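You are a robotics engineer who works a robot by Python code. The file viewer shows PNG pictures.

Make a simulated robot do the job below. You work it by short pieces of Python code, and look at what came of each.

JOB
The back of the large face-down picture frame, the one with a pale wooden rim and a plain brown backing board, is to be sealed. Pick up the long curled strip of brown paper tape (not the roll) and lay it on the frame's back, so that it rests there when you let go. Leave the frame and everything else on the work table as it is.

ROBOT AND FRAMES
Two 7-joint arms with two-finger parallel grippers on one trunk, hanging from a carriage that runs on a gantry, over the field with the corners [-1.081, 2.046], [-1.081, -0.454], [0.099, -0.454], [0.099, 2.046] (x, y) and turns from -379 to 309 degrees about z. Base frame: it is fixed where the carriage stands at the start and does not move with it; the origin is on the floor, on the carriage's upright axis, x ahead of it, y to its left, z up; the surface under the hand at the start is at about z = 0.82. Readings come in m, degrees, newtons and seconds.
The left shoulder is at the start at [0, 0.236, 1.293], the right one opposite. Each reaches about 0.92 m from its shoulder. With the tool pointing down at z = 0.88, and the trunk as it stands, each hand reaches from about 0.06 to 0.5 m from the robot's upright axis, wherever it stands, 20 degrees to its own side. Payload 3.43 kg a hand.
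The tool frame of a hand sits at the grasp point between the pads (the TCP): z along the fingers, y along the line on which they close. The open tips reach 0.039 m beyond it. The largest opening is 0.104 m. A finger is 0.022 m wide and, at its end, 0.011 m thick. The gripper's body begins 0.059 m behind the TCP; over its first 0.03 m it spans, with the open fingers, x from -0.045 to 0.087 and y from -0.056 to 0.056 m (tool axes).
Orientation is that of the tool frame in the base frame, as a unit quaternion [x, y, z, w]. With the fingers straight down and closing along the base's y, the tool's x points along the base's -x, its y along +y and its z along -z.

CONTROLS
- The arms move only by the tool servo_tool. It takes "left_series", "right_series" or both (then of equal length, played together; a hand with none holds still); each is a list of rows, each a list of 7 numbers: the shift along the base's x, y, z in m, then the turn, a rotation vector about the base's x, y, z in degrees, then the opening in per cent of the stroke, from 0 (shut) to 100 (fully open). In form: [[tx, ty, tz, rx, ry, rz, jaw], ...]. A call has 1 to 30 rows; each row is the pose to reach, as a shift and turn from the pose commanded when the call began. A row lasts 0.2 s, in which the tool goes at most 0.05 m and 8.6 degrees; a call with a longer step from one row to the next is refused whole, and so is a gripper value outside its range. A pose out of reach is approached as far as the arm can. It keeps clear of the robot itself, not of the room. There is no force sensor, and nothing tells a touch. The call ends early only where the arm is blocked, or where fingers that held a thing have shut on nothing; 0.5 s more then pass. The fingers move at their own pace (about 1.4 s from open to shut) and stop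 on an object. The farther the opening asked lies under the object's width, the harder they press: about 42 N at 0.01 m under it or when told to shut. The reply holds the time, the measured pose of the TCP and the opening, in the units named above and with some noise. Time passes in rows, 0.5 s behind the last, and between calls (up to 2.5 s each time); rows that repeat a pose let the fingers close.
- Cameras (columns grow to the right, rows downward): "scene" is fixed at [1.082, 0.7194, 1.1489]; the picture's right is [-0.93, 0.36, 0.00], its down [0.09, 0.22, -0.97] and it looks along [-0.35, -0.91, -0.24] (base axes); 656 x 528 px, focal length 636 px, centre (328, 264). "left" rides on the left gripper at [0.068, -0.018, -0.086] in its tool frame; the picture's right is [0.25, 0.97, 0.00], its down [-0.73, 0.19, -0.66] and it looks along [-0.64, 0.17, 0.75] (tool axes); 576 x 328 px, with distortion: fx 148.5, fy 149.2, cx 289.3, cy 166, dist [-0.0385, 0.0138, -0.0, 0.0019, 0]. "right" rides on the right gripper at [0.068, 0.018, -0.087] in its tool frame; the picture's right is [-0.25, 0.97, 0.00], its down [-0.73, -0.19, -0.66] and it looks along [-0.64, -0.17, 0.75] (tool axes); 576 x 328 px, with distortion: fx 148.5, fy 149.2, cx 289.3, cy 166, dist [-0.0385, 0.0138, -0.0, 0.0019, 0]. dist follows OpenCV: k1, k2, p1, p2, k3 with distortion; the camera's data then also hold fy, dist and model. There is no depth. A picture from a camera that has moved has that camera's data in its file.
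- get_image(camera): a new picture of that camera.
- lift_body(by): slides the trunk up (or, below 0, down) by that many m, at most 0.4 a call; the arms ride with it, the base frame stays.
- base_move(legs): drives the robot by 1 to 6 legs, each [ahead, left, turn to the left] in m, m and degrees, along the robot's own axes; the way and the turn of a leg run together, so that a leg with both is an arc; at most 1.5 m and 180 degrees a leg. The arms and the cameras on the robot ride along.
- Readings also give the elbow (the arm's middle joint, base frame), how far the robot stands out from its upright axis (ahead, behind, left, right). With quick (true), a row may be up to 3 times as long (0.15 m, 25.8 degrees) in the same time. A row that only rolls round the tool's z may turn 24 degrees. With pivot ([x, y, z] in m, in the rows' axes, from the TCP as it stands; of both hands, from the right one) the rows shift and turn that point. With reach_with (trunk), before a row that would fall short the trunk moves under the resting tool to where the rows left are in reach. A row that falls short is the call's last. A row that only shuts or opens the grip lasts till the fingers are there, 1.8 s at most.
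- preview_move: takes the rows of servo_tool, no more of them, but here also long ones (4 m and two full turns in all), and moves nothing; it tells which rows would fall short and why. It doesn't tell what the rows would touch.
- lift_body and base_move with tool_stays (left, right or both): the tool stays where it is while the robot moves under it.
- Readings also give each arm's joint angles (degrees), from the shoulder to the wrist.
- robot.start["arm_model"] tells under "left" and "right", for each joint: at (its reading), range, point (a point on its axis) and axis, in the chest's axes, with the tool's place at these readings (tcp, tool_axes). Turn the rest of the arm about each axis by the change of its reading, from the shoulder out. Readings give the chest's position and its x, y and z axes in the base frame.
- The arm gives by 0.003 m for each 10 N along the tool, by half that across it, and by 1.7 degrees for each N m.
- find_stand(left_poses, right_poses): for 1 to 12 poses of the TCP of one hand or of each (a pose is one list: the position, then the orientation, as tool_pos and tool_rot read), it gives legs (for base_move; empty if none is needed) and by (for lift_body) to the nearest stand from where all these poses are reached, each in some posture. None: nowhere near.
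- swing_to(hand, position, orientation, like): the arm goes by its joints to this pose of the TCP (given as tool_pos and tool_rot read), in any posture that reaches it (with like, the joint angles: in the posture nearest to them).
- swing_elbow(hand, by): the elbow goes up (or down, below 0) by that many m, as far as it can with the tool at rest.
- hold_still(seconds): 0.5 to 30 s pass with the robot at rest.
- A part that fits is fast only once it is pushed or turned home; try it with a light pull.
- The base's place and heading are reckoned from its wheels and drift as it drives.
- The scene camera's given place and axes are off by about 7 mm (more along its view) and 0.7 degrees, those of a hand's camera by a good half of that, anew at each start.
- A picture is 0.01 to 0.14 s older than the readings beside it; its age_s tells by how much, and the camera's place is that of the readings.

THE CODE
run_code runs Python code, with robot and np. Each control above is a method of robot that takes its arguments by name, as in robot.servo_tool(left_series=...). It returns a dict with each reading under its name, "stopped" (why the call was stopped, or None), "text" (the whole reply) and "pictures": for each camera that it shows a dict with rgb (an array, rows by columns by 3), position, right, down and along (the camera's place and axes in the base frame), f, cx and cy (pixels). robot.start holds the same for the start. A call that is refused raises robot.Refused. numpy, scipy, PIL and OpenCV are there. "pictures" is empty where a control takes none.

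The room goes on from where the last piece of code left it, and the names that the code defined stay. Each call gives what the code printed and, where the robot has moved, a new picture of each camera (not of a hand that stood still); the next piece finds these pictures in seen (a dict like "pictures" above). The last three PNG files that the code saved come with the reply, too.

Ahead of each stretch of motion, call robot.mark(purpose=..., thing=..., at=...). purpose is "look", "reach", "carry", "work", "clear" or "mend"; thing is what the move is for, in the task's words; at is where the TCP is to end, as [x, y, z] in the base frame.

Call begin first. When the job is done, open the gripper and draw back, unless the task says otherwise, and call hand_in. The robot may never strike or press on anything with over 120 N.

Request:
begin()

```text
The code runs in /workdir/runs/start0.
t: 0.0
left_tool_pos: [0.5515, 0.1674, 1.0403]
left_tool_rot: [0.0, 1.0, 0.0, -0.001]
left_grip_width: 0.104
left_joint angles: [-7.1, 14.9, 53.0, 50.1, 105.8, 163.9, 112.9]
left_elbow: [0.2029, 0.2086, 1.1095]
right_tool_pos: [0.4878, -0.3324, 1.0971]
right_tool_rot: [0.0, 1.0, 0.0, 0.001]
right_grip_width: 0.1039
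right_joint angles: [11.2, -5.5, 94.6, 28.9, 105.8, 163.9, 94.7]
right_elbow: [0.1432, -0.2641, 1.1651]
trunk travel left (down, up): [-0.307, 0.333]
robot x, y, heading: [-0.0012, -0.0005, -0.2]
stands out: [0.612, 0.094, 0.315, 0.398]
chest position: [0.0002, -0.0002, 1.2934]
chest axes: [[1.0, 0.0, 0.0], [0.0, 1.0, 0.0], [0.0, 0.0, 1.0]]
at 0 s; pictures: scene, right, left
```

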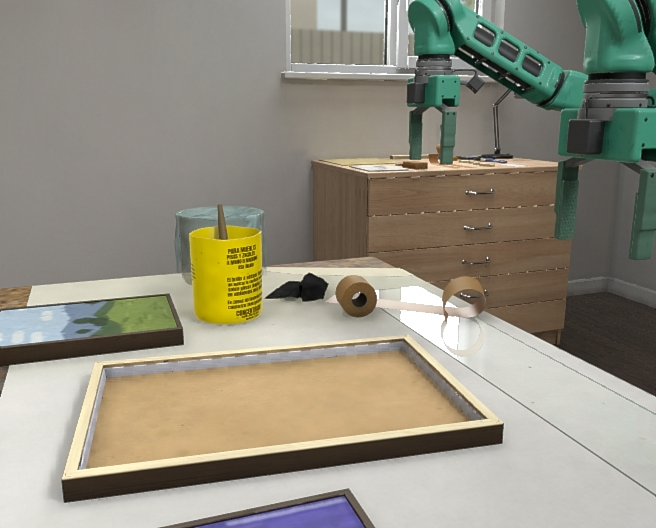

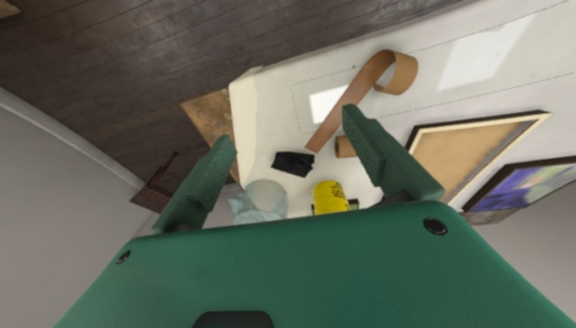

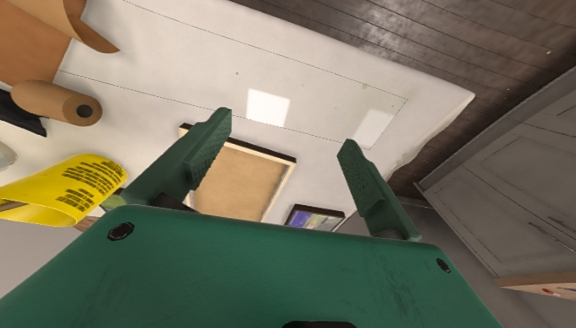

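```python
import cv2
from PIL import Image
P=robot.start['pictures']
for k,v in P.items():
    print(k,{a:b for a,b in v.items() if a!='rgb'})
def save(p,name,box=None,s=2):
    im=Image.fromarray(np.asarray(p['rgb']).astype(np.uint8))
    if box: im=im.crop(box)
    im=im.resize((int(im.width*s),int(im.height*s)),Image.BICUBIC); im.save(name)
save(P['scene'],'a.png',(300,240,540,380),5)
save(P['right'],'b.png',(260,20,480,200),5)
save(P['left'],'c.png',(0,0,320,240),4)
print(robot.start['arm_model'])
```

```text
scene {'position': array([1.082 , 0.7194, 1.1489]), 'right': array([-0.9332,  0.3595,  0.    ]), 'down': array([ 0.0861,  0.2236, -0.9709]), 'along': array([-0.349 , -0.906 , -0.2397]), 'f': 636.4, 'cx': 328.0, 'cy': 264.0, 'age_s': 0.038}
right {'position': array([ 0.4188, -0.3148,  1.1821]), 'right': array([ 0.2537,  0.9673, -0.001 ]), 'down': array([ 0.7298, -0.1908,  0.6564]), 'along': array([ 0.6347, -0.1673, -0.7544]), 'f': 148.5, 'cx': 289.3, 'cy': 166.0, 'fy': 149.2, 'dist': array([-0.0385,  0.0138, -0.    ,  0.0019,  0.    ]), 'model': 'radial', 'age_s': 0.026}
left {'position': array([0.4828, 0.1492, 1.126 ]), 'right': array([-2.530e-01,  9.674e-01, -7.000e-04]), 'down': array([0.7292, 0.1912, 0.657 ]), 'along': array([ 0.6358,  0.1657, -0.7539]), 'f': 148.5, 'cx': 289.3, 'cy': 166.0, 'fy': 149.2, 'dist': array([-0.0385,  0.0138, -0.    ,  0.0019,  0.    ]), 'model': 'radial', 'age_s': 0.042}
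{'left': {'at': [-7.12, 14.92, 53.0, 50.13, 105.83, 163.86, 112.94], 'range': [[-107.0, 107.0], [-66.0, 124.0], [-26.0, 95.0], [2.0, 147.0], [-164.0, 164.0], [-164.0, 164.0], [-172.0, 172.0]], 'point': [[0.0, 0.2359, 0.1028], [0.0, 0.2359, 0.0], [0.0413, 0.2308, -0.1562], [0.204, 0.2104, -0.1823], [0.327, 0.1951, -0.1587], [0.5513, 0.1671, -0.0383], [0.5513, 0.1671, -0.1083]], 'axis': [[0.0, 0.0, 1.0], [-0.1239, -0.9923, 0.0], [-0.1239, -0.9923, 0.0], [-0.1239, -0.9923, 0.0], [-0.8757, 0.1093, -0.4702], [-0.7975, 0.3376, 0.5001], [-0.0001, 0.0, 1.0]], 'slides': [False, False, False, False, False, False, False], 'tcp': [0.5513, 0.1671, -0.2528], 'tool_axes': [[-1.0, 0.0001, -0.0001], [0.0001, 1.0, 0.0], [0.0001, 0.0, -1.0]]}, 'right': {'at': [11.16, -5.49, 94.64, 28.91, 105.83, 163.86, 94.67], 'range': [[-107.0, 107.0], [-66.0, 124.0], [-26.0, 95.0], [2.0, 147.0], [-164.0, 164.0], [-164.0, 164.0], [-172.0, 172.0]], 'point': [[0.0, -0.2359, 0.1028], [0.0, -0.2359, 0.0], [-0.0152, -0.2329, -0.1609], [0.144, -0.2643, -0.1258], [0.2656, -0.2883, -0.1023], [0.4874, -0.332, 0.0181], [0.4874, -0.332, -0.0519]], 'axis': [[0.0, 0.0, -1.0], [-0.1935, -0.9811, 0.0], [-0.1935, -0.9811, 0.0], [-0.1935, -0.9811, 0.0], [0.8659, -0.1708, 0.4703], [0.8631, 0.0705, -0.5], [0.0002, 0.0, -1.0]], 'slides': [False, False, False, False, False, False, False], 'tcp': [0.4874, -0.332, -0.1964], 'tool_axes': [[-1.0, 0.0, -0.0002], [0.0, 1.0, 0.0], [0.0002, 0.0, -1.0]]}}
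at 0 s; pictures: a.png, b.png, c.png
```

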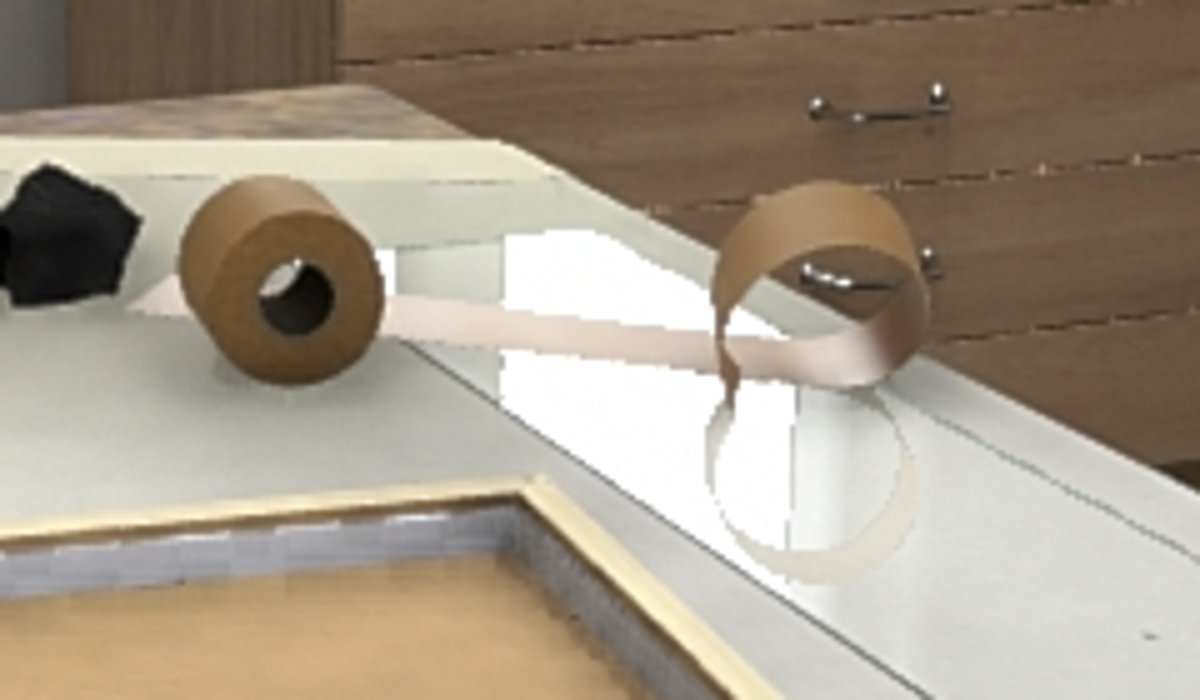

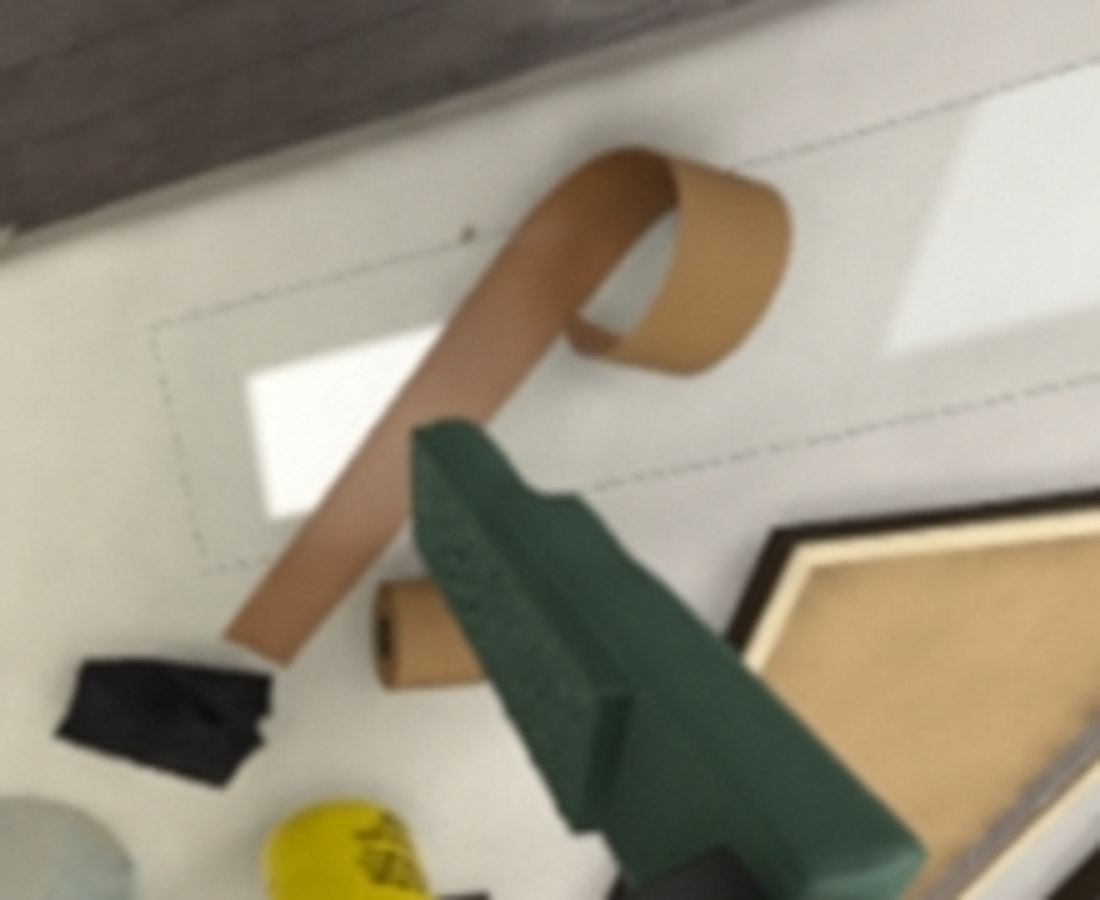

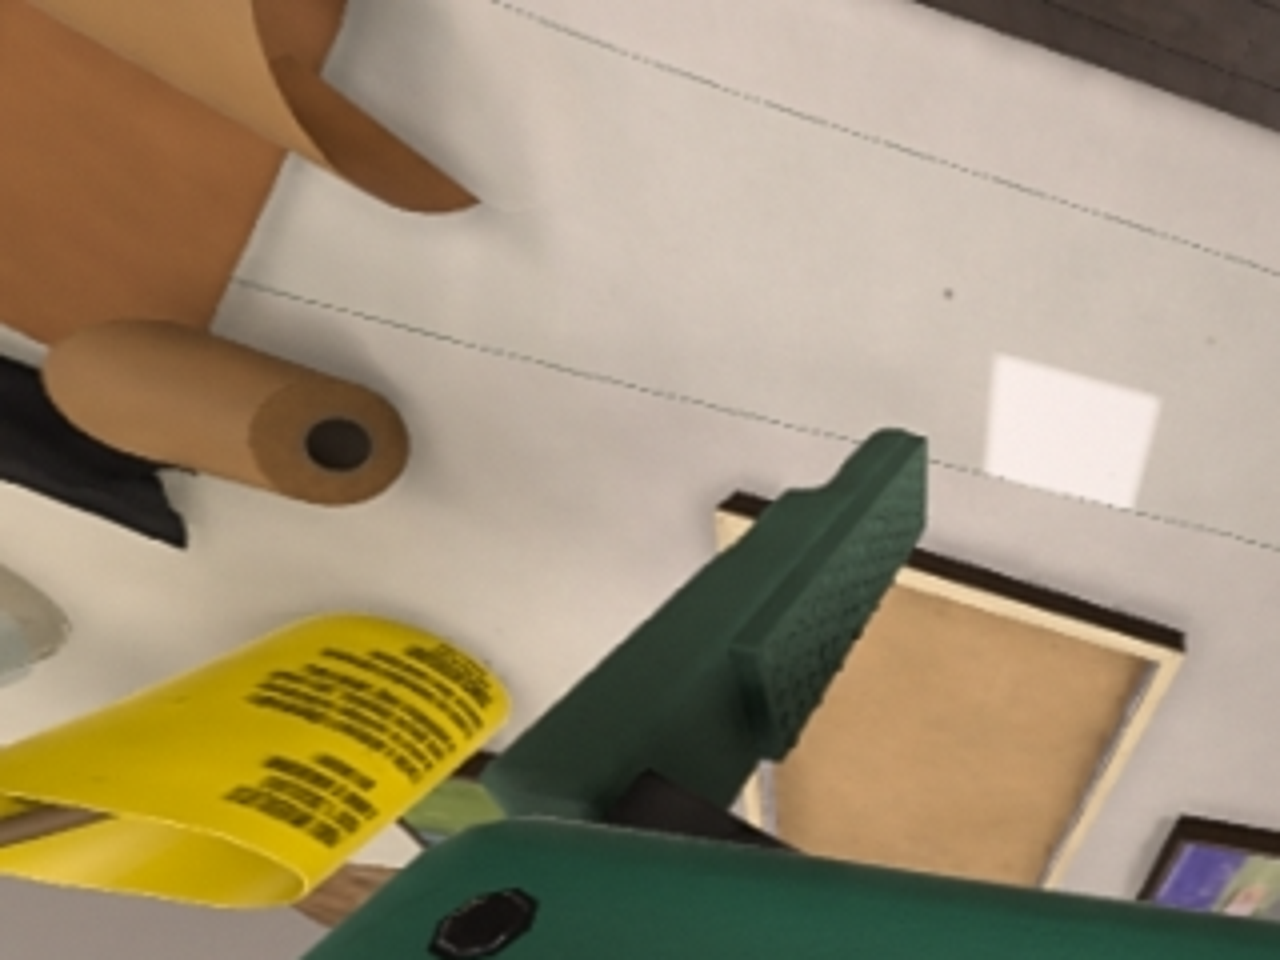

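```python
def ray(p,u,v):
    if 'dist' in p:
        K=np.array([[p['f'],0,p['cx']],[0,p['fy'],p['cy']],[0,0,1]])
        x,y=cv2.undistortPointsIter(np.array([[[u,v]]],float),K,np.array(p['dist'],float),None,None,(3,100,1e-9))[0,0]
    else:
        x=(u-p['cx'])/p['f'];y=(v-p['cy'])/p['f']
    d=x*np.array(p['right'])+y*np.array(p['down'])+np.array(p['along'])
    return np.array(p['position'],float),d/np.linalg.norm(d)
def onz(p,u,v,z):
    o,d=ray(p,u,v); return o+d*(z-o[2])/d[2]
def tri(*obs):
    A=np.zeros((3,3));b=np.zeros(3);rs=[ray(*o) for o in obs]
    for o,d in rs:
        M=np.eye(3)-np.outer(d,d);A+=M;b+=M@o
    x=np.linalg.solve(A,b)
    return x.round(4),[round(float(np.linalg.norm(np.cross(x-o,d))),4) for o,d in rs]
def proj(p,X):
    X=np.atleast_2d(X)-np.array(p['position'])
    c=np.stack([X@p['right'],X@p['down'],X@p['along']],1)
    K=np.array([[p['f'],0,p['cx']],[0,p.get('fy',p['f']),p['cy']],[0,0,1]])
    return cv2.projectPoints(c,np.zeros(3),np.zeros(3),K,np.array(p.get('dist',np.zeros(5)),float))[0][:,0]
np.set_printoptions(precision=4,suppress=True)
S,R,L=P['scene'],P['right'],P['left']
print('frame far right top corner',tri((S,300+537/5,240+478/5),(R,260+797/5,20+545/5),(L,716/4,508/4)))
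print('frame near right top',tri((S,503,422),(R,550,113),(L,1185/4,652/4)))
print('frame near right bottom',tri((S,502,443),(L,1183/4,633/4)))
print('tape end tip',tri((S,300+728/5,240+410/5),(L,480/4,203/4)))
print('tail corner',tri((S,300+130/5,240+307/5),(R,260+287/5,20+666/5)))
print('roll hole',tri((S,300+297/5,240+297/5),(L,338/4,444/4)))
print('speck',tri((S,300+1150/5,240+636/5),(L,948/4,294/4)))
for z in (0.82,0.85):
    print(z,[onz(S,*q,z) for q in [(407,336),(503,422),(63,478),(95,362)]])
print('tail',[onz(R,260+a/5,20+b/5,0.82) for a,b in [(287,666),(224,637),(490,420),(565,325),(440,330),(520,230)]])
print('tail S',[onz(S,300+a/5,240+b/5,0.82) for a,b in [(130,307),(175,275),(400,338),(400,295),(700,370),(700,335),(830,388),(728,410)]])
print('tail L',[onz(L,a/4,b/4,0.82) for a,b in [(210,330),(288,152),(322,75),(348,5),(480,203)]])
```

```text
frame far right top corner (array([ 0.6729, -0.0373,  0.8381]), [0.0051, 0.0014, 0.0063])
frame near right top (array([0.7053, 0.2294, 0.8388]), [0.0038, 0.0019, 0.0055])
frame near right bottom (array([0.7081, 0.2304, 0.8168]), [0.0058, 0.0058])
tape end tip (array([ 0.5642, -0.1141,  0.8198]), [0.0055, 0.0055])
tail corner (array([ 0.6968, -0.2986,  0.8134]), [0.0035, 0.0035])
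roll hole (array([ 0.677 , -0.1973,  0.8474]), [0.0061, 0.0061])
speck (array([0.5497, 0.0731, 0.8135]), [0.0062, 0.0062])
0.82 [array([ 0.6538, -0.0673,  0.82  ]), array([0.6823, 0.2052, 0.82  ]), array([1.1218, 0.1498, 0.82  ]), array([ 1.087 , -0.1283,  0.82  ])]
0.85 [array([0.6928, 0.0045, 0.85  ]), array([0.7188, 0.2521, 0.85  ]), array([1.1182, 0.2018, 0.85  ]), array([ 1.0865, -0.051 ,  0.85  ])]
tail [array([ 0.6957, -0.3004,  0.82  ]), array([ 0.6656, -0.3332,  0.82  ]), array([ 0.5757, -0.1867,  0.82  ]), array([ 0.5409, -0.1556,  0.82  ]), array([ 0.5294, -0.2096,  0.82  ]), array([ 0.4988, -0.1771,  0.82  ])]
tail S [array([ 0.7041, -0.2714,  0.82  ]), array([ 0.6751, -0.3019,  0.82  ]), array([ 0.6316, -0.2057,  0.82  ]), array([ 0.6101, -0.2505,  0.82  ]), array([ 0.5548, -0.1395,  0.82  ]), array([ 0.5354, -0.1722,  0.82  ]), array([ 0.5253, -0.1085,  0.82  ]), array([ 0.5673, -0.1016,  0.82  ])]
tail L [array([ 0.6554, -0.2582,  0.82  ]), array([ 0.5714, -0.1809,  0.82  ]), array([ 0.5426, -0.1537,  0.82  ]), array([ 0.5201, -0.1331,  0.82  ]), array([ 0.568 , -0.1203,  0.82  ])]
at 0 s; pictures: none, as the robot has not moved
```

```python
def avg(cam,n=5):
    ps=[robot.get_image(camera=cam)['pictures'][cam] for _ in range(n)]
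    p=dict(ps[-1]); p['rgb']=np.mean([np.asarray(q['rgb'],float) for q in ps],0)
    for k in ('position','right','down','along'): p[k]=np.mean([q[k] for q in ps],0)
    return p
S=avg('scene');R=avg('right');L=avg('left')
save(S,'a.png',(420,265,500,335),12)
save(R,'b.png',(345,40,425,110),12)
save(L,'c.png',(0,0,140,100),8)
```

```text
at 0 s; pictures: a.png, b.png, c.png
```

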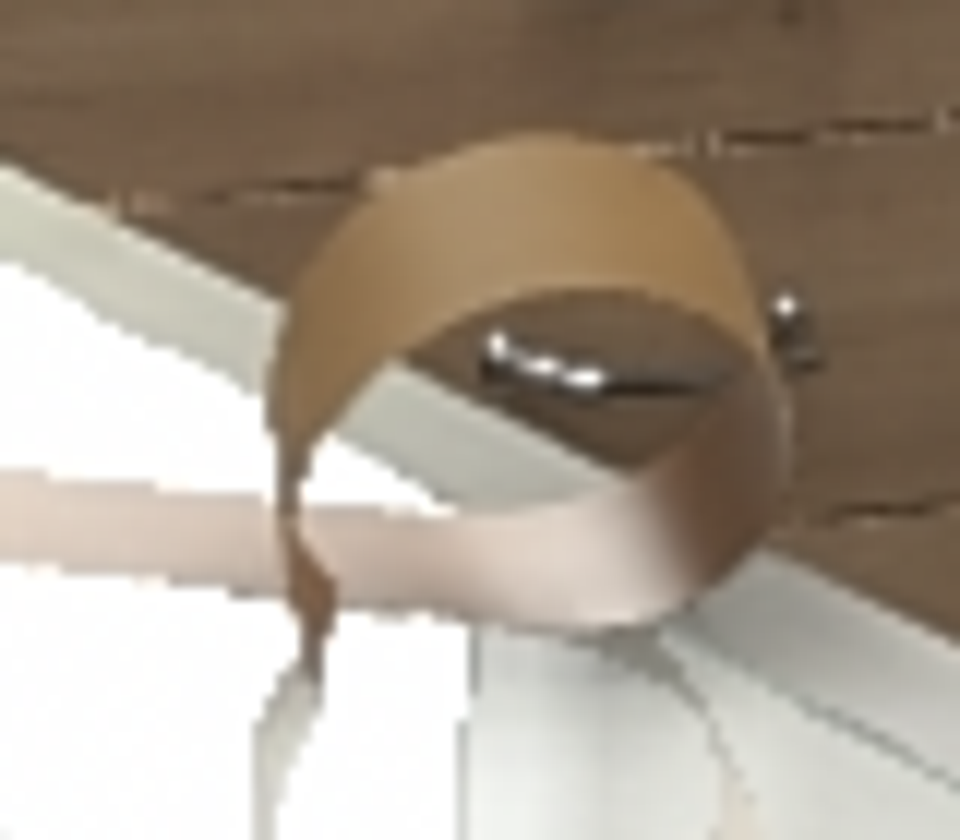

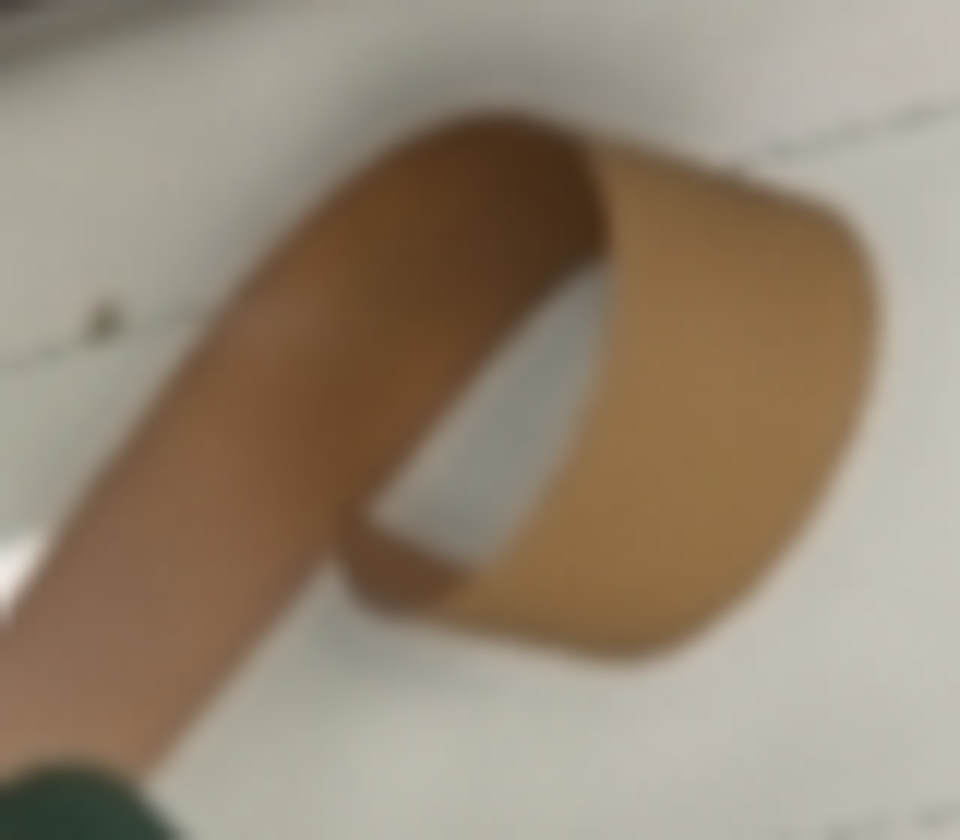

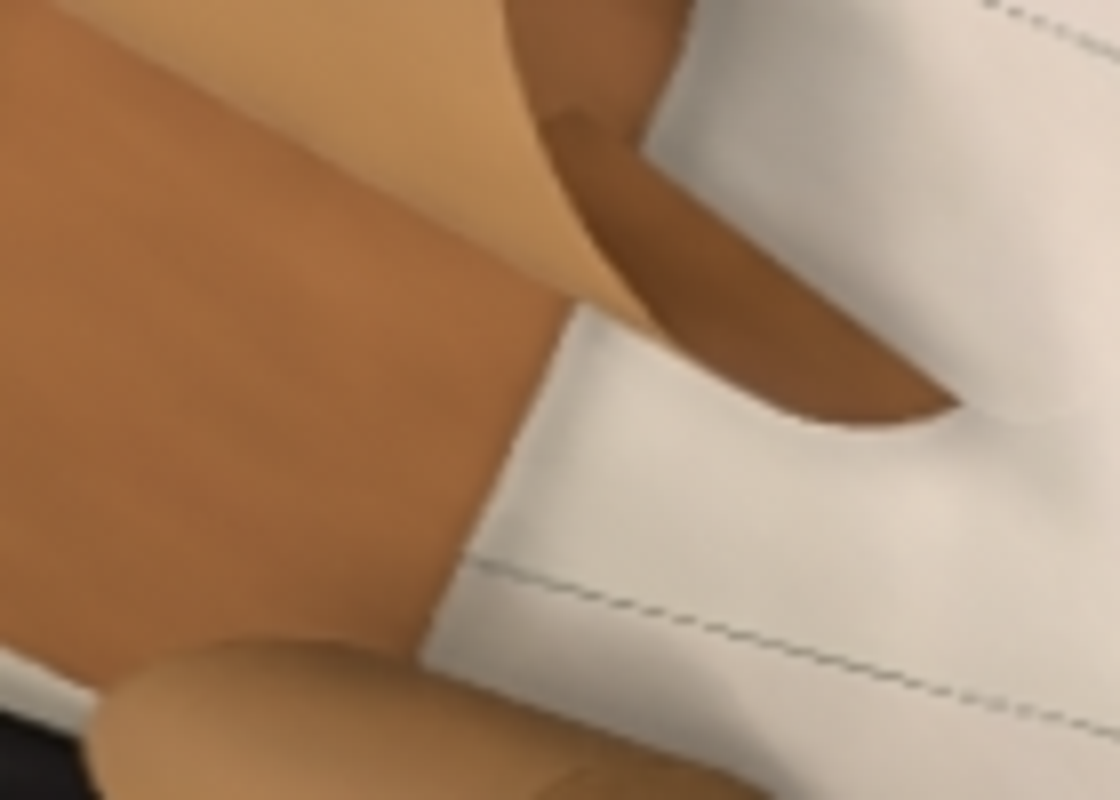

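```python
from scipy.optimize import least_squares
from scipy.interpolate import CubicSpline
from scipy.spatial.transform import Rotation as Rot
def zz(l,off,s): return np.array(l,float)/s+np.array(off)-0.5
obs={('S',0):zz([(0,565),(280,597),(470,622),(570,630),(660,615),(740,560),(785,480),(790,420),(760,355),(690,305),(600,285),(500,303),(400,355),(310,445),(285,520),(290,600),(312,680)],(420,265),12),
('S',1):zz([(0,470),(280,500),(460,513),(560,500),(640,470),(710,400),(700,190),(630,150),(540,130),(450,155),(360,205),(290,310),(268,400),(300,520),(335,590)],(420,265),12),
('R',1):zz([(0,610),(120,455),(230,300),(340,185),(430,125),(500,108),(570,130),(605,200),(610,290),(590,410),(540,510),(480,575),(410,610),(360,595),(335,550)],(345,40),12),
('R',0):zz([(150,780),(325,570),(380,500),(480,370),(590,265),(830,205),(870,260),(880,330),(850,450),(780,560),(700,635),(630,662)],(345,40),12),
('L',0):zz([(420,660),(578,303),(642,150),(685,60),(695,0),(503,0),(520,90),(570,210),(660,335),(760,405),(860,428),(962,403)],(0,0),8)}
cams0={'S':S,'R':R,'L':L}
def adj(p,d):
    q=dict(p);M=Rot.from_rotvec(d[3:]).as_matrix()
    q['position']=np.array(p['position'])+d[:3]
    for k in('right','down','along'):q[k]=M@np.array(p[k])
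    return q
pts=[{'S':(300+537/5,240+478/5),'R':(260+797/5,20+545/5),'L':(716/4,508/4)},
{'S':(503,422),'R':(550,113),'L':(1185/4,652/4)},{'S':(502,443),'L':(1183/4,633/4)},
{'S':(300+297/5,240+297/5),'L':(338/4,444/4)},{'S':(300+1150/5,240+636/5),'L':(948/4,294/4)}]
t=np.array([-.72,.69,0]);n=np.array([.69,.72,0]);c0=np.array([.522,-.163,.82])
K0=[c0-t*.215,c0-t*.11,c0-t*.04]+[c0+t*.033*np.sin(a)+np.array([0,0,.033*(1-np.cos(a))])+n*.04*a/5.6 for a in np.linspace(0,5.6,8)]
K0=np.array(K0);sk=np.r_[0,np.cumsum(np.linalg.norm(np.diff(K0,axis=0),axis=1))];ss=np.r_[np.linspace(0,sk[2],40,endpoint=False),np.linspace(sk[2],sk[-1],160)]
NK=len(K0)
def ribbon(x):
    C=CubicSpline(sk,x[:3*NK].reshape(-1,3),bc_type='natural')(ss)
    w=x[3*NK];kn=[0,sk[3],sk[7],sk[-1]]
    a=np.interp(ss,kn,x[3*NK+1:3*NK+5]);e=np.interp(ss,kn,x[3*NK+5:3*NK+9])
    d=np.stack([np.cos(a)*np.cos(e),np.sin(a)*np.cos(e),np.sin(e)],1)
    return C+d*w/2,C-d*w/2,C
def pd(pts,cur):
    a=cur[:-1];b=cur[1:]-a
    tt=np.clip(((pts[:,None]-a)*b).sum(2)/((b*b).sum(1)+1e-12),0,1)
    return np.linalg.norm(pts[:,None]-a-tt[...,None]*b,axis=2).min(1)
def getc(x): return {k:adj(cams0[k],x[3*NK+9+6*i:3*NK+15+6*i]) for i,k in enumerate('SRL')}
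def tri2(obs):
    A=np.zeros((3,3));b=np.zeros(3)
    for o in obs:
        o,d=ray(*o);M=np.eye(3)-np.outer(d,d);A+=M;b+=M@o
    return np.linalg.solve(A,b)
def res(x):
    E=ribbon(x);c=getc(x);r=[]
    for (k,e),o in obs.items(): r+=list(pd(o,proj(c[k],E[e]))/.5)
    for k,X,uv in [('S',E[0][-1],obs['S',0][-1]),('L',E[0][-1],obs['L',0][-1]),('S',E[1][-1],obs['S',1][-1]),('L',E[1][-1],(580/8-.5,112/8-.5)),
       ('R',E[0][0],(259.5+287/5,19.5+666/5)),('R',E[1][0],(259.5+224/5,19.5+637/5)),('S',E[0][0],(299.5+130/5,239.5+307/5))]:
        r+=list((proj(c[k],X)[0]-uv)/.8)
    for q in pts:
        X=tri2([(c[k],u-.5,v-.5) for k,(u,v) in q.items()])
        for k,uv in q.items(): r+=list((proj(c[k],X)[0]+.5-uv)/.6)
    d=x[3*NK+9:].reshape(3,6)
    r+=list((d/np.array([[.006]*3+[.009]*3,[.003]*3+[.005]*3,[.003]*3+[.005]*3])).ravel())
    r+=list((x[:3*NK]-K0.ravel())/.015)+list(x[3*NK+5:3*NK+9]/.08)+list(np.diff(x[3*NK+1:3*NK+5])/.15)
    return np.array(r)
x0=np.r_[K0.ravel(),.045,[.81]*4,[0]*4,np.zeros(18)]
f=least_squares(res,x0,loss='soft_l1',x_scale=.01,max_nfev=150);X=f.x
print(f.cost,X[:3*NK].reshape(-1,3),X[3*NK],np.degrees(X[3*NK+1:3*NK+9]),X[3*NK+9:].reshape(3,6),sep='\n')
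E=ribbon(X);C=getc(X)
for i in range(40,200,8): print(i,E[0][i],E[1][i])
for q in pts: print(tri2([(C[k],u-.5,v-.5) for k,(u,v) in q.items()]))
def over(p,name,box,s,curves):
    im=Image.fromarray(np.asarray(p['rgb']).astype(np.uint8)).crop(box);im=np.array(im.resize((int(im.width*s),int(im.height*s)),Image.BICUBIC))
    for cu,col in zip(curves,[(255,0,0),(0,0,255),(0,200,0),(255,0,255),(0,255,255)]):
        cv2.polylines(im,[((proj(p,cu)+.5-box[:2])*s).astype(np.int32)],False,col,1)
    Image.fromarray(im).save(name)
over(C['S'],'a.png',(420,265,500,335),10,E[:2]);over(C['R'],'b.png',(345,40,425,110),10,E[:2])
im=np.full((800,800,3),255,np.uint8)
g=lambda p:(int((p[0]-.45)*5000),int((-.06-p[1])*5000))
for i in range(0,200,2): cv2.line(im,g(E[0][i]),g(E[1][i]),(int(np.clip((E[2][i,2]-.815)*3500,0,255)),120,0),1)
Image.fromarray(im).save('c.png')
```

```text
20.739754333771383
[[ 0.6851 -0.3195  0.8197]
 [ 0.6003 -0.2398  0.8209]
 [ 0.548  -0.1913  0.821 ]
 [ 0.5248 -0.1688  0.8214]
 [ 0.5004 -0.1459  0.8263]
 [ 0.4907 -0.1292  0.8554]
 [ 0.5121 -0.1275  0.8796]
 [ 0.5396 -0.1353  0.8787]
 [ 0.5558 -0.1419  0.8594]
 [ 0.5578 -0.1432  0.8386]
 [ 0.5524 -0.138   0.8219]]
0.04873281831160734
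[ 47.325   62.2862  65.1456  57.0533   1.549   -0.353  -11.238    0.8725]
[[ 0.0006 -0.0053  0.0006 -0.0046  0.0028  0.0051]
 [ 0.003  -0.0013  0.0013  0.001  -0.0044 -0.0029]
 [-0.0008  0.0009 -0.0002 -0.0005  0.0008  0.0007]]
40 [ 0.5604 -0.1703  0.821 ] [ 0.5357 -0.2122  0.821 ]
48 [ 0.5543 -0.1644  0.8212] [ 0.5302 -0.2067  0.8213]
56 [ 0.5482 -0.1585  0.8214] [ 0.5246 -0.2011  0.8216]
64 [ 0.541  -0.1516  0.8214] [ 0.518  -0.1946  0.8217]
72 [ 0.5316 -0.143   0.8209] [ 0.509  -0.1862  0.8216]
80 [ 0.5206 -0.133   0.8213] [ 0.4983 -0.1763  0.823 ]
88 [ 0.5103 -0.123   0.826 ] [ 0.4882 -0.1664  0.8287]
96 [ 0.5031 -0.1145  0.8366] [ 0.4813 -0.1579  0.8403]
104 [ 0.501  -0.1084  0.8501] [ 0.4795 -0.1519  0.8548]
112 [ 0.5059 -0.1053  0.8628] [ 0.4846 -0.1488  0.8685]
120 [ 0.516  -0.105   0.8725] [ 0.495  -0.1484  0.8792]
128 [ 0.5282 -0.1069  0.8776] [ 0.5075 -0.1504  0.8853]
136 [ 0.5402 -0.1103  0.8776] [ 0.5199 -0.1537  0.8863]
144 [ 0.551  -0.1141  0.8733] [ 0.5308 -0.1574  0.8827]
152 [ 0.5599 -0.1174  0.8667] [ 0.5387 -0.1606  0.8745]
160 [ 0.566  -0.1201  0.8582] [ 0.5439 -0.163   0.8646]
168 [ 0.5694 -0.1218  0.8495] [ 0.5462 -0.1644  0.8544]
176 [ 0.5703 -0.1224  0.8413] [ 0.5463 -0.1647  0.8448]
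184 [ 0.5695 -0.1217  0.834 ] [ 0.5446 -0.1635  0.836 ]
192 [ 0.5677 -0.1197  0.8276] [ 0.5419 -0.1611  0.8281]
[ 0.6754 -0.0412  0.8409]
[0.7067 0.2247 0.8422]
[0.7077 0.2255 0.8199]
[ 0.68   -0.2035  0.8491]
[0.5512 0.0696 0.8184]
at 0 s; pictures: a.png, b.png, c.png
```

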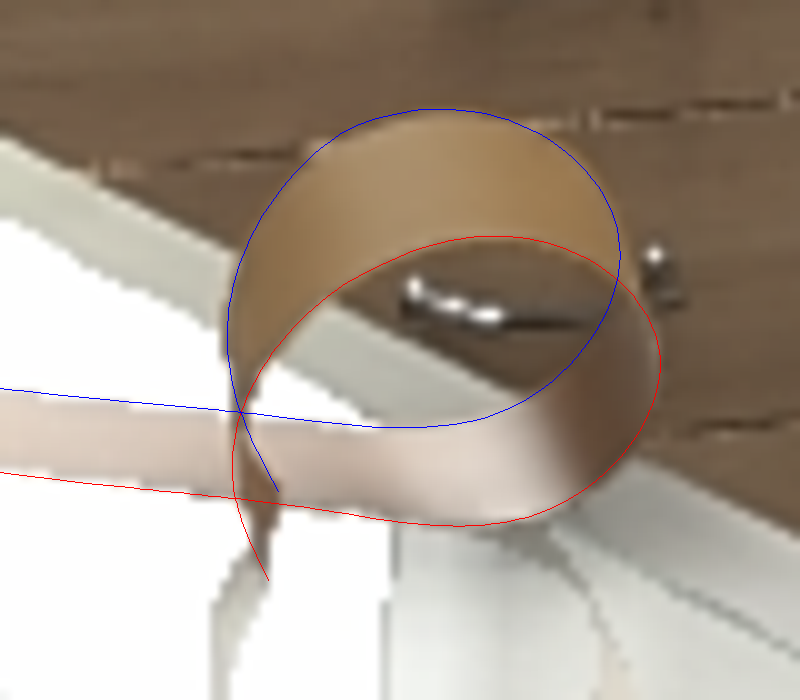

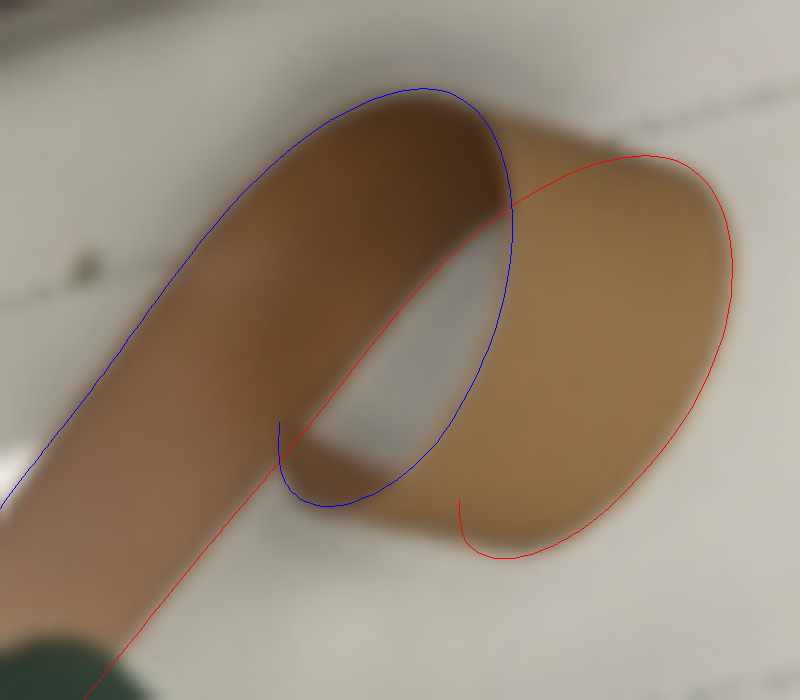

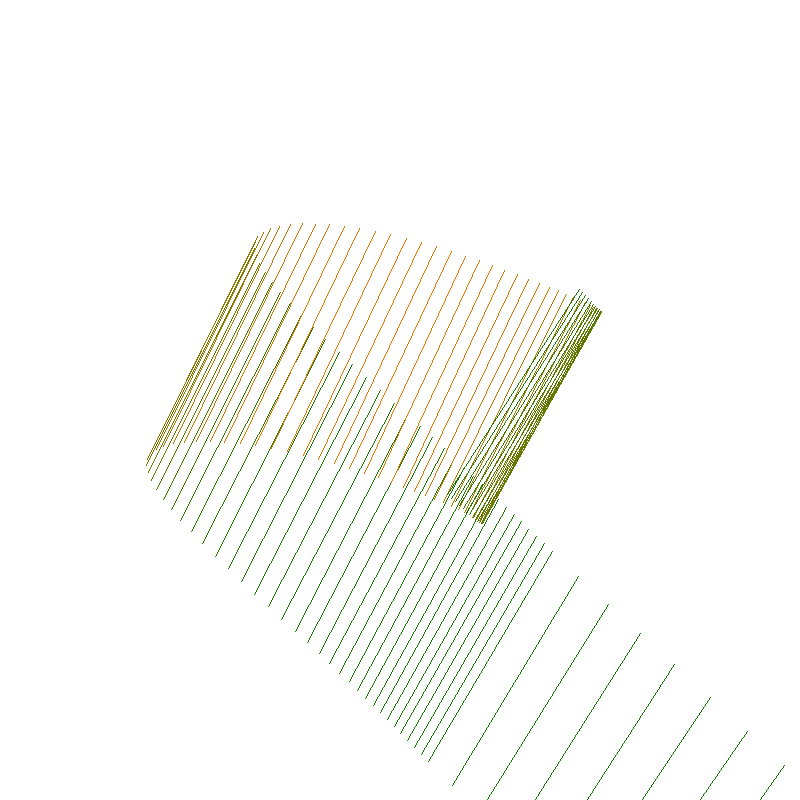

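```python
Sc=C['S']
FR=np.array([onz(Sc,*q,0.8415) for q in [(407,335.5),(502.5,421.5),(62,478),(95,361.5)]]);print(FR,FR.mean(0))
print('board',[onz(Sc,*q,0.825) for q in [(401,351),(106,378)]])
print('cup',[onz(Sc,*q,0.82) for q in [(195,313),(261,310),(228,325)]])
print('rag',[onz(C['R'],*q,0.825) for q in [(314,155),(305,177),(272,167)]])
R0=Rot.from_quat([0,1,0,0])
def ori(yaw,tilt): return Rot.from_euler('z',yaw,degrees=True)*Rot.from_euler('y',-tilt,degrees=True)*R0
Rg=ori(-15,25);print(Rg.as_matrix())
print(robot.find_stand(right_poses=[[.523,-.130,.892,*Rg.as_quat()]])['text'])
print(robot.find_stand(right_poses=[[.79,.095,.895,*ori(24,25).as_quat()]])['text'])
def smooth(n): 
    s=np.arange(1,n+1)/n; return s*s*(3-2*s)
p0=np.array(robot.start['right_tool_pos'])
pre=np.array([.523,-.130,.892])-Rg.as_matrix()[:,2]*.075
rv=(Rg*R0.inv()).as_rotvec(degrees=True)
rows=[[*((pre-p0)*s),*(rv*s),100-15*s] for s in smooth(10)]
print(pre,robot.preview_move(right_series=rows)['text'])
# place pose as seen from a base at (0.09,0.03,22 deg)
B=Rot.from_euler('z',22,degrees=True)
pl=B.inv().apply(np.array([.79,.095,.895])-[.09,.03,0]);print(pl)
print(robot.preview_move(right_series=[[*(pl-p0),*(ori(2,25)*R0.inv()).as_rotvec(degrees=True),100]])['text'])
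```

```text
[[ 0.6777 -0.0388  0.8415]
 [ 0.7058  0.223   0.8415]
 [ 1.1228  0.1751  0.8415]
 [ 1.0905 -0.0923  0.8415]] [0.8992 0.0667 0.8415]
board [array([ 0.693 , -0.0262,  0.825 ]), array([ 1.0793, -0.0738,  0.825 ])]
cup [array([ 0.9301, -0.314 ,  0.82  ]), array([ 0.8226, -0.2911,  0.82  ]), array([ 0.8914, -0.234 ,  0.82  ])]
rag [array([ 0.7025, -0.3131,  0.825 ]), array([ 0.788 , -0.3572,  0.825 ]), array([ 0.7155, -0.4515,  0.825 ])]
[[-0.8754  0.2588  0.4082]
 [ 0.2346  0.9659 -0.1094]
 [-0.4226  0.     -0.9063]]
legs: []
by: 0.0
legs: [[0.0961, 0.075, 0.0], [0.0, 0.0, 30.0]]
by: 0.0
[ 0.4924 -0.1218  0.96  ] every row is in reach
[ 0.6734 -0.202   0.895 ]
every row is in reach
at 0 s; pictures: scene
```

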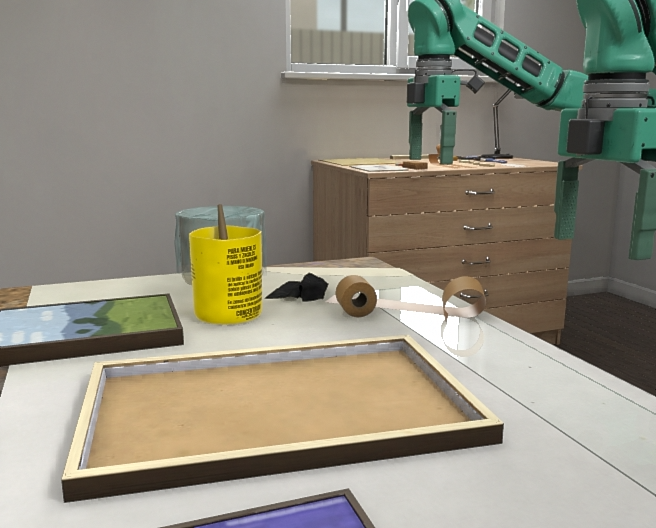

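```python
robot.mark(purpose='reach',thing='long curled strip of brown paper tape',at=[.523,-.130,.89])
r=robot.servo_tool(right_series=rows);print(r['text'])
R1=avg('right',4)
over(R1,'a.png',(150,40,430,240),4,E[:2])
```

```text
t: 2.5
left_tool_pos: [0.5516, 0.1674, 1.0403]
left_tool_rot: [0.0, 1.0, 0.0, -0.001]
left_grip_width: 0.104
left_joint angles: [-7.1, 14.6, 54.8, 48.5, 106.3, 163.4, 113.4]
left_elbow: [0.205, 0.2088, 1.114]
right_tool_pos: [0.4914, -0.1205, 0.9598]
right_tool_rot: [0.125, 0.968, -0.028, 0.216]
right_grip_width: 0.0889
right_joint angles: [-18.9, -18.9, 53.8, 80.6, 128.0, 115.4, 171.7]
right_elbow: [0.0694, -0.2129, 1.0267]
right joints allow a turn about the tool's z of: [0.0, -350.0]
trunk travel left (down, up): [-0.307, 0.333]
robot x, y, heading: [-0.0012, -0.0005, -0.2]
stands out: [0.612, 0.135, 0.315, 0.326]
chest position: [-0.0011, -0.0006, 1.2905]
chest axes: [[1.0, 0.0, 0.0001], [0.0, 1.0, 0.0], [-0.0001, 0.0, 1.0]]
at 3 s; pictures: scene, right, a.png
```

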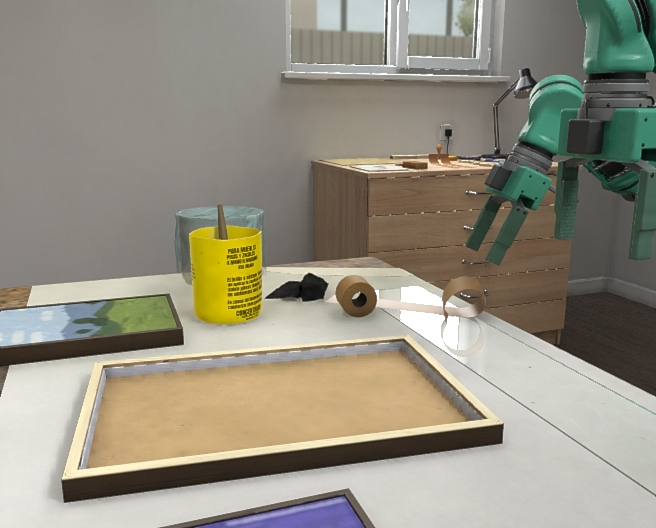

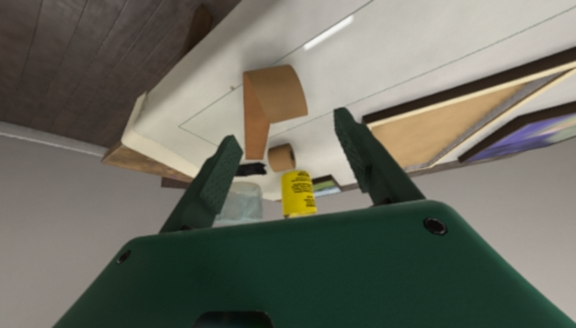

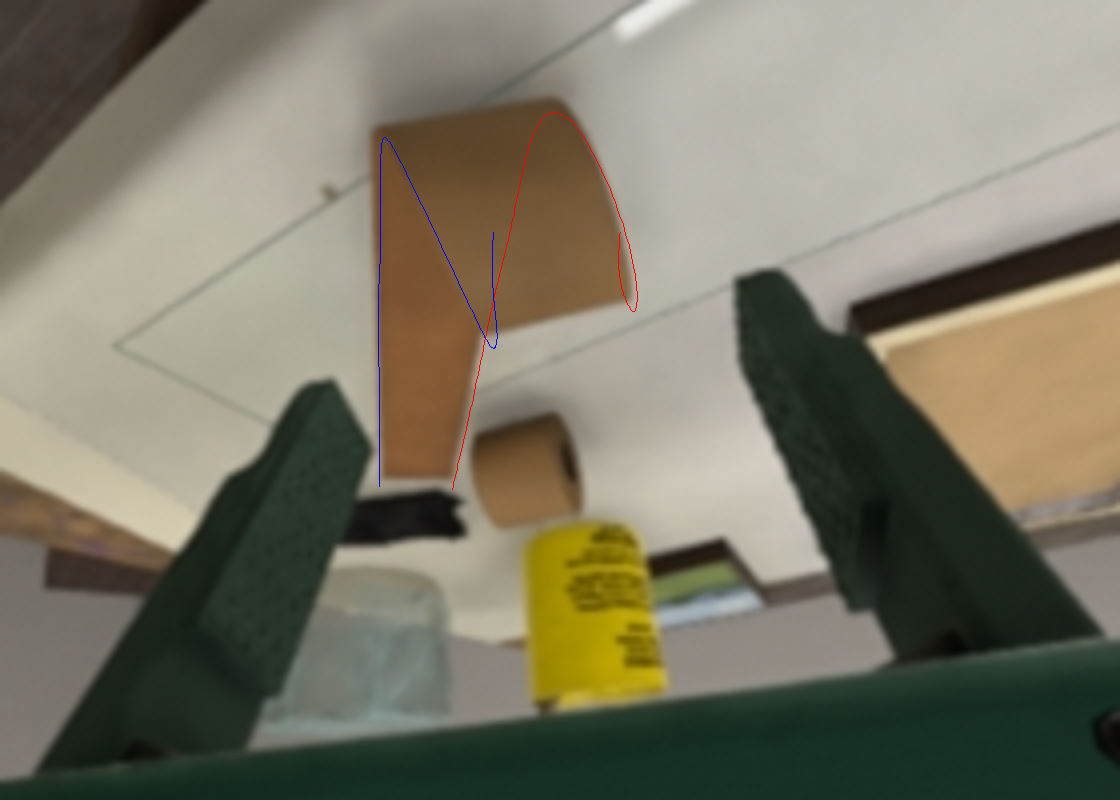

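```python
def axes(p): return np.stack([p['right'],p['down'],p['along']],1)
A0=axes(R);dR=A0.T@axes(C['R']);dp=A0.T@(C['R']['position']-R['position'])
def corr(p):
    q=dict(p);A=axes(p);q['position']=np.array(p['position'])+A@dp;A=A@dR
    q['right'],q['down'],q['along']=A.T;return q
over(corr(R1),'a.png',(150,40,430,240),4,E[:2])
G=np.array([.522,-.130,.889])
for i in range(112,168,6): print(i,Rg.inv().apply(E[0][i]-G),Rg.inv().apply(E[1][i]-G))
down=[[*((G-pre)*s),0,0,0,85-8*s] for s in smooth(6)]
print(robot.preview_move(right_series=down+[[*(G-pre+[0,0,.11]),0,0,0,40]])['text'])
```

```text
112 [0.031  0.0197 0.0144] [ 0.037  -0.0278  0.0053]
118 [0.0215 0.022  0.0104] [ 0.027  -0.0254  0.0007]
124 [0.0113 0.0235 0.0093] [ 0.0163 -0.0239 -0.0009]
130 [0.0018 0.024  0.0112] [ 0.0062 -0.0233  0.0004]
136 [-0.0065  0.0238  0.0156] [-0.0026 -0.0234  0.0042]
142 [-0.0131  0.0231  0.0219] [-0.0097 -0.024   0.01  ]
148 [-0.0183  0.0224  0.0291] [-0.014  -0.0247  0.0176]
154 [-0.0217  0.0217  0.037 ] [-0.0162 -0.0255  0.0261]
160 [-0.0232  0.021   0.0448] [-0.0166 -0.0262  0.0347]
166 [-0.0231  0.0204  0.052 ] [-0.0154 -0.0268  0.0426]
right hand would fall short: row 5, 6 (row 5: joint 7 at its end (1 is at the shoulder); short by 0.003 m and 0.0 degrees; another posture of the arm reaches the last pose; with reach_with the robot looks for a place from which the rows are in reach)
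at 3 s; pictures: scene, a.png
```

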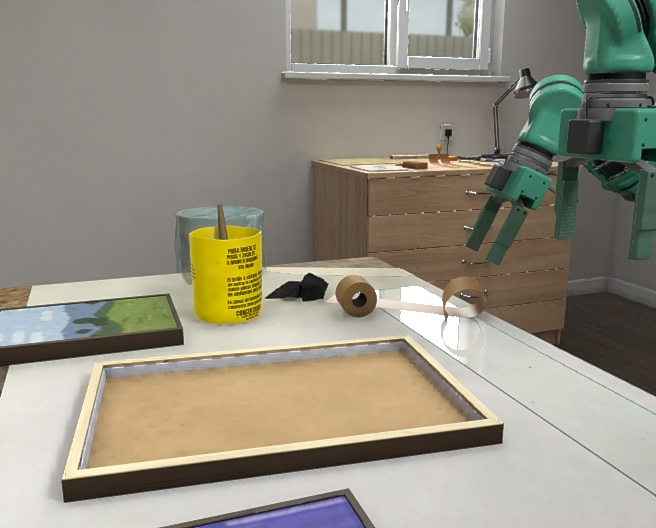

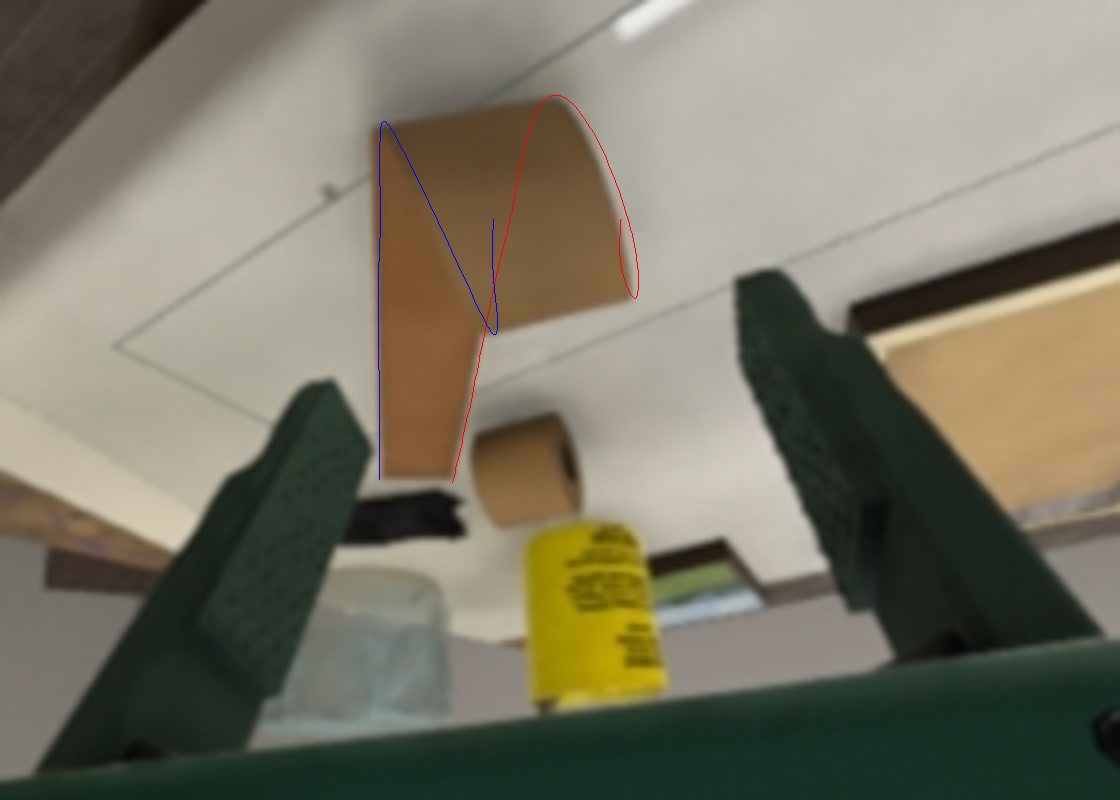

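```python
for yaw,tilt in [(-12,25),(-12,22),(-11,20)]:
    R2=ori(yaw,tilt);G=np.array([.517,-.1295,.887]);rv=(R2*Rg.inv()).as_rotvec(degrees=True)
    down=[[*((G-pre)*s),*(rv*s),85-8*s] for s in smooth(6)]
    print(yaw,tilt,robot.preview_move(right_series=down+[[*(G-pre+[0,0,.11]),*rv,40],[*(pl+[0,0,.06]-pre),*(ori(yaw+17,tilt)*Rg.inv()).as_rotvec(degrees=True),40],[*(pl-[0,0,.008]-pre),*(ori(yaw+17,tilt)*Rg.inv()).as_rotvec(degrees=True),40]])['text'])
    for i in range(118,146,6): print(i,R2.inv().apply(E[0][i]-G),R2.inv().apply(E[1][i]-G))
```

```text
-12 25 every row is in reach
118 [0.0151 0.0233 0.0112] [ 0.0228 -0.0236  0.0005]
124 [0.0048 0.0243 0.0102] [ 0.012  -0.0225 -0.0011]
130 [-0.0048  0.0243  0.012 ] [ 0.002  -0.0225  0.0002]
136 [-0.013   0.0236  0.0164] [-0.0068 -0.0231  0.004 ]
142 [-0.0196  0.0225  0.0227] [-0.0139 -0.0241  0.0097]
-12 22 every row is in reach
118 [0.0145 0.0233 0.012 ] [ 0.0227 -0.0236  0.0017]
124 [0.0043 0.0243 0.0104] [ 0.0121 -0.0225 -0.0005]
130 [-0.0054  0.0243  0.0118] [ 0.002  -0.0225  0.0003]
136 [-0.0139  0.0236  0.0157] [-0.007  -0.0231  0.0036]
142 [-0.0207  0.0225  0.0217] [-0.0144 -0.0241  0.009 ]
-11 20 every row is in reach
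118 [0.0137 0.0235 0.0126] [ 0.0231 -0.0232  0.0023]
124 [0.0035 0.0243 0.0107] [ 0.0125 -0.0223 -0.0002]
130 [-0.0062  0.0242  0.0117] [ 0.0023 -0.0224  0.0002]
136 [-0.0148  0.0233  0.0154] [-0.0068 -0.0232  0.0032]
142 [-0.0219  0.0221  0.0211] [-0.0143 -0.0244  0.0083]
at 3 s; pictures: scene
```

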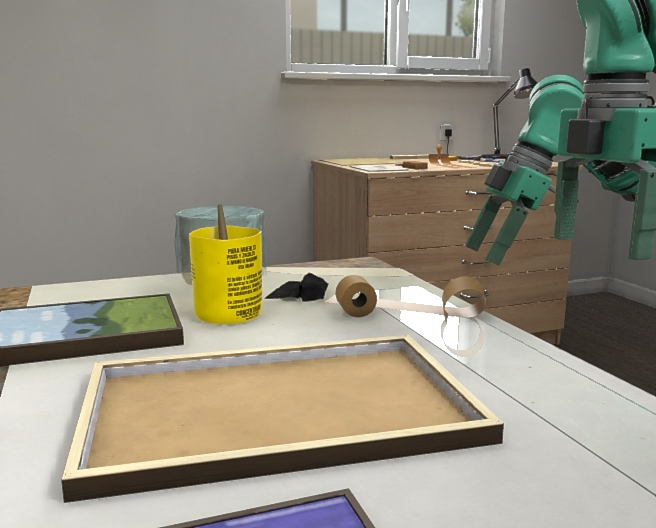

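```python
R2=ori(-12,22);G=np.array([.517,-.1295,.885]);rv=(R2*Rg.inv()).as_rotvec(degrees=True)
down=[[*((G-pre)*s),*(rv*s),85-15*s] for s in smooth(6)]
pv=robot.preview_move(right_series=down)['text'];print(pv)
assert 'every row' in pv
robot.mark(purpose='reach',thing='long curled strip of brown paper tape',at=G.tolist())
r=robot.servo_tool(right_series=down+[[*(G-pre),*rv,39]]);print(r['text'])
R3=avg('right',3);S3=avg('scene',3)
over(corr(R3),'a.png',(150,40,430,240),4,E[:2])
dS=X[3*NK+9:3*NK+15]
over(adj(S3,dS),'b.png',(310,220,550,360),5,E[:2])
```

```text
every row is in reach
t: 9.2
left_tool_pos: [0.5515, 0.1674, 1.0403]
left_tool_rot: [0.0, 1.0, 0.0, -0.001]
left_grip_width: 0.104
left_joint angles: [-7.1, 14.6, 54.8, 48.5, 106.3, 163.4, 113.4]
left_elbow: [0.205, 0.2088, 1.114]
right_tool_pos: [0.5162, -0.1291, 0.8841]
right_tool_rot: [0.103, 0.976, -0.02, 0.191]
right_grip_width: 0.04
right_joint angles: [-15.7, -11.4, 42.4, 75.6, 136.9, 104.9, 173.5]
right_elbow: [0.0789, -0.2129, 1.0101]
right joints allow a turn about the tool's z of: [0.0, -350.0]
trunk travel left (down, up): [-0.307, 0.333]
robot x, y, heading: [-0.0012, -0.0005, -0.2]
stands out: [0.612, 0.114, 0.315, 0.323]
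chest position: [-0.0012, -0.0006, 1.2905]
chest axes: [[1.0, 0.0, 0.0], [0.0, 1.0, 0.0], [0.0, 0.0, 1.0]]
at 9 s; pictures: scene, right, a.png, b.png
```

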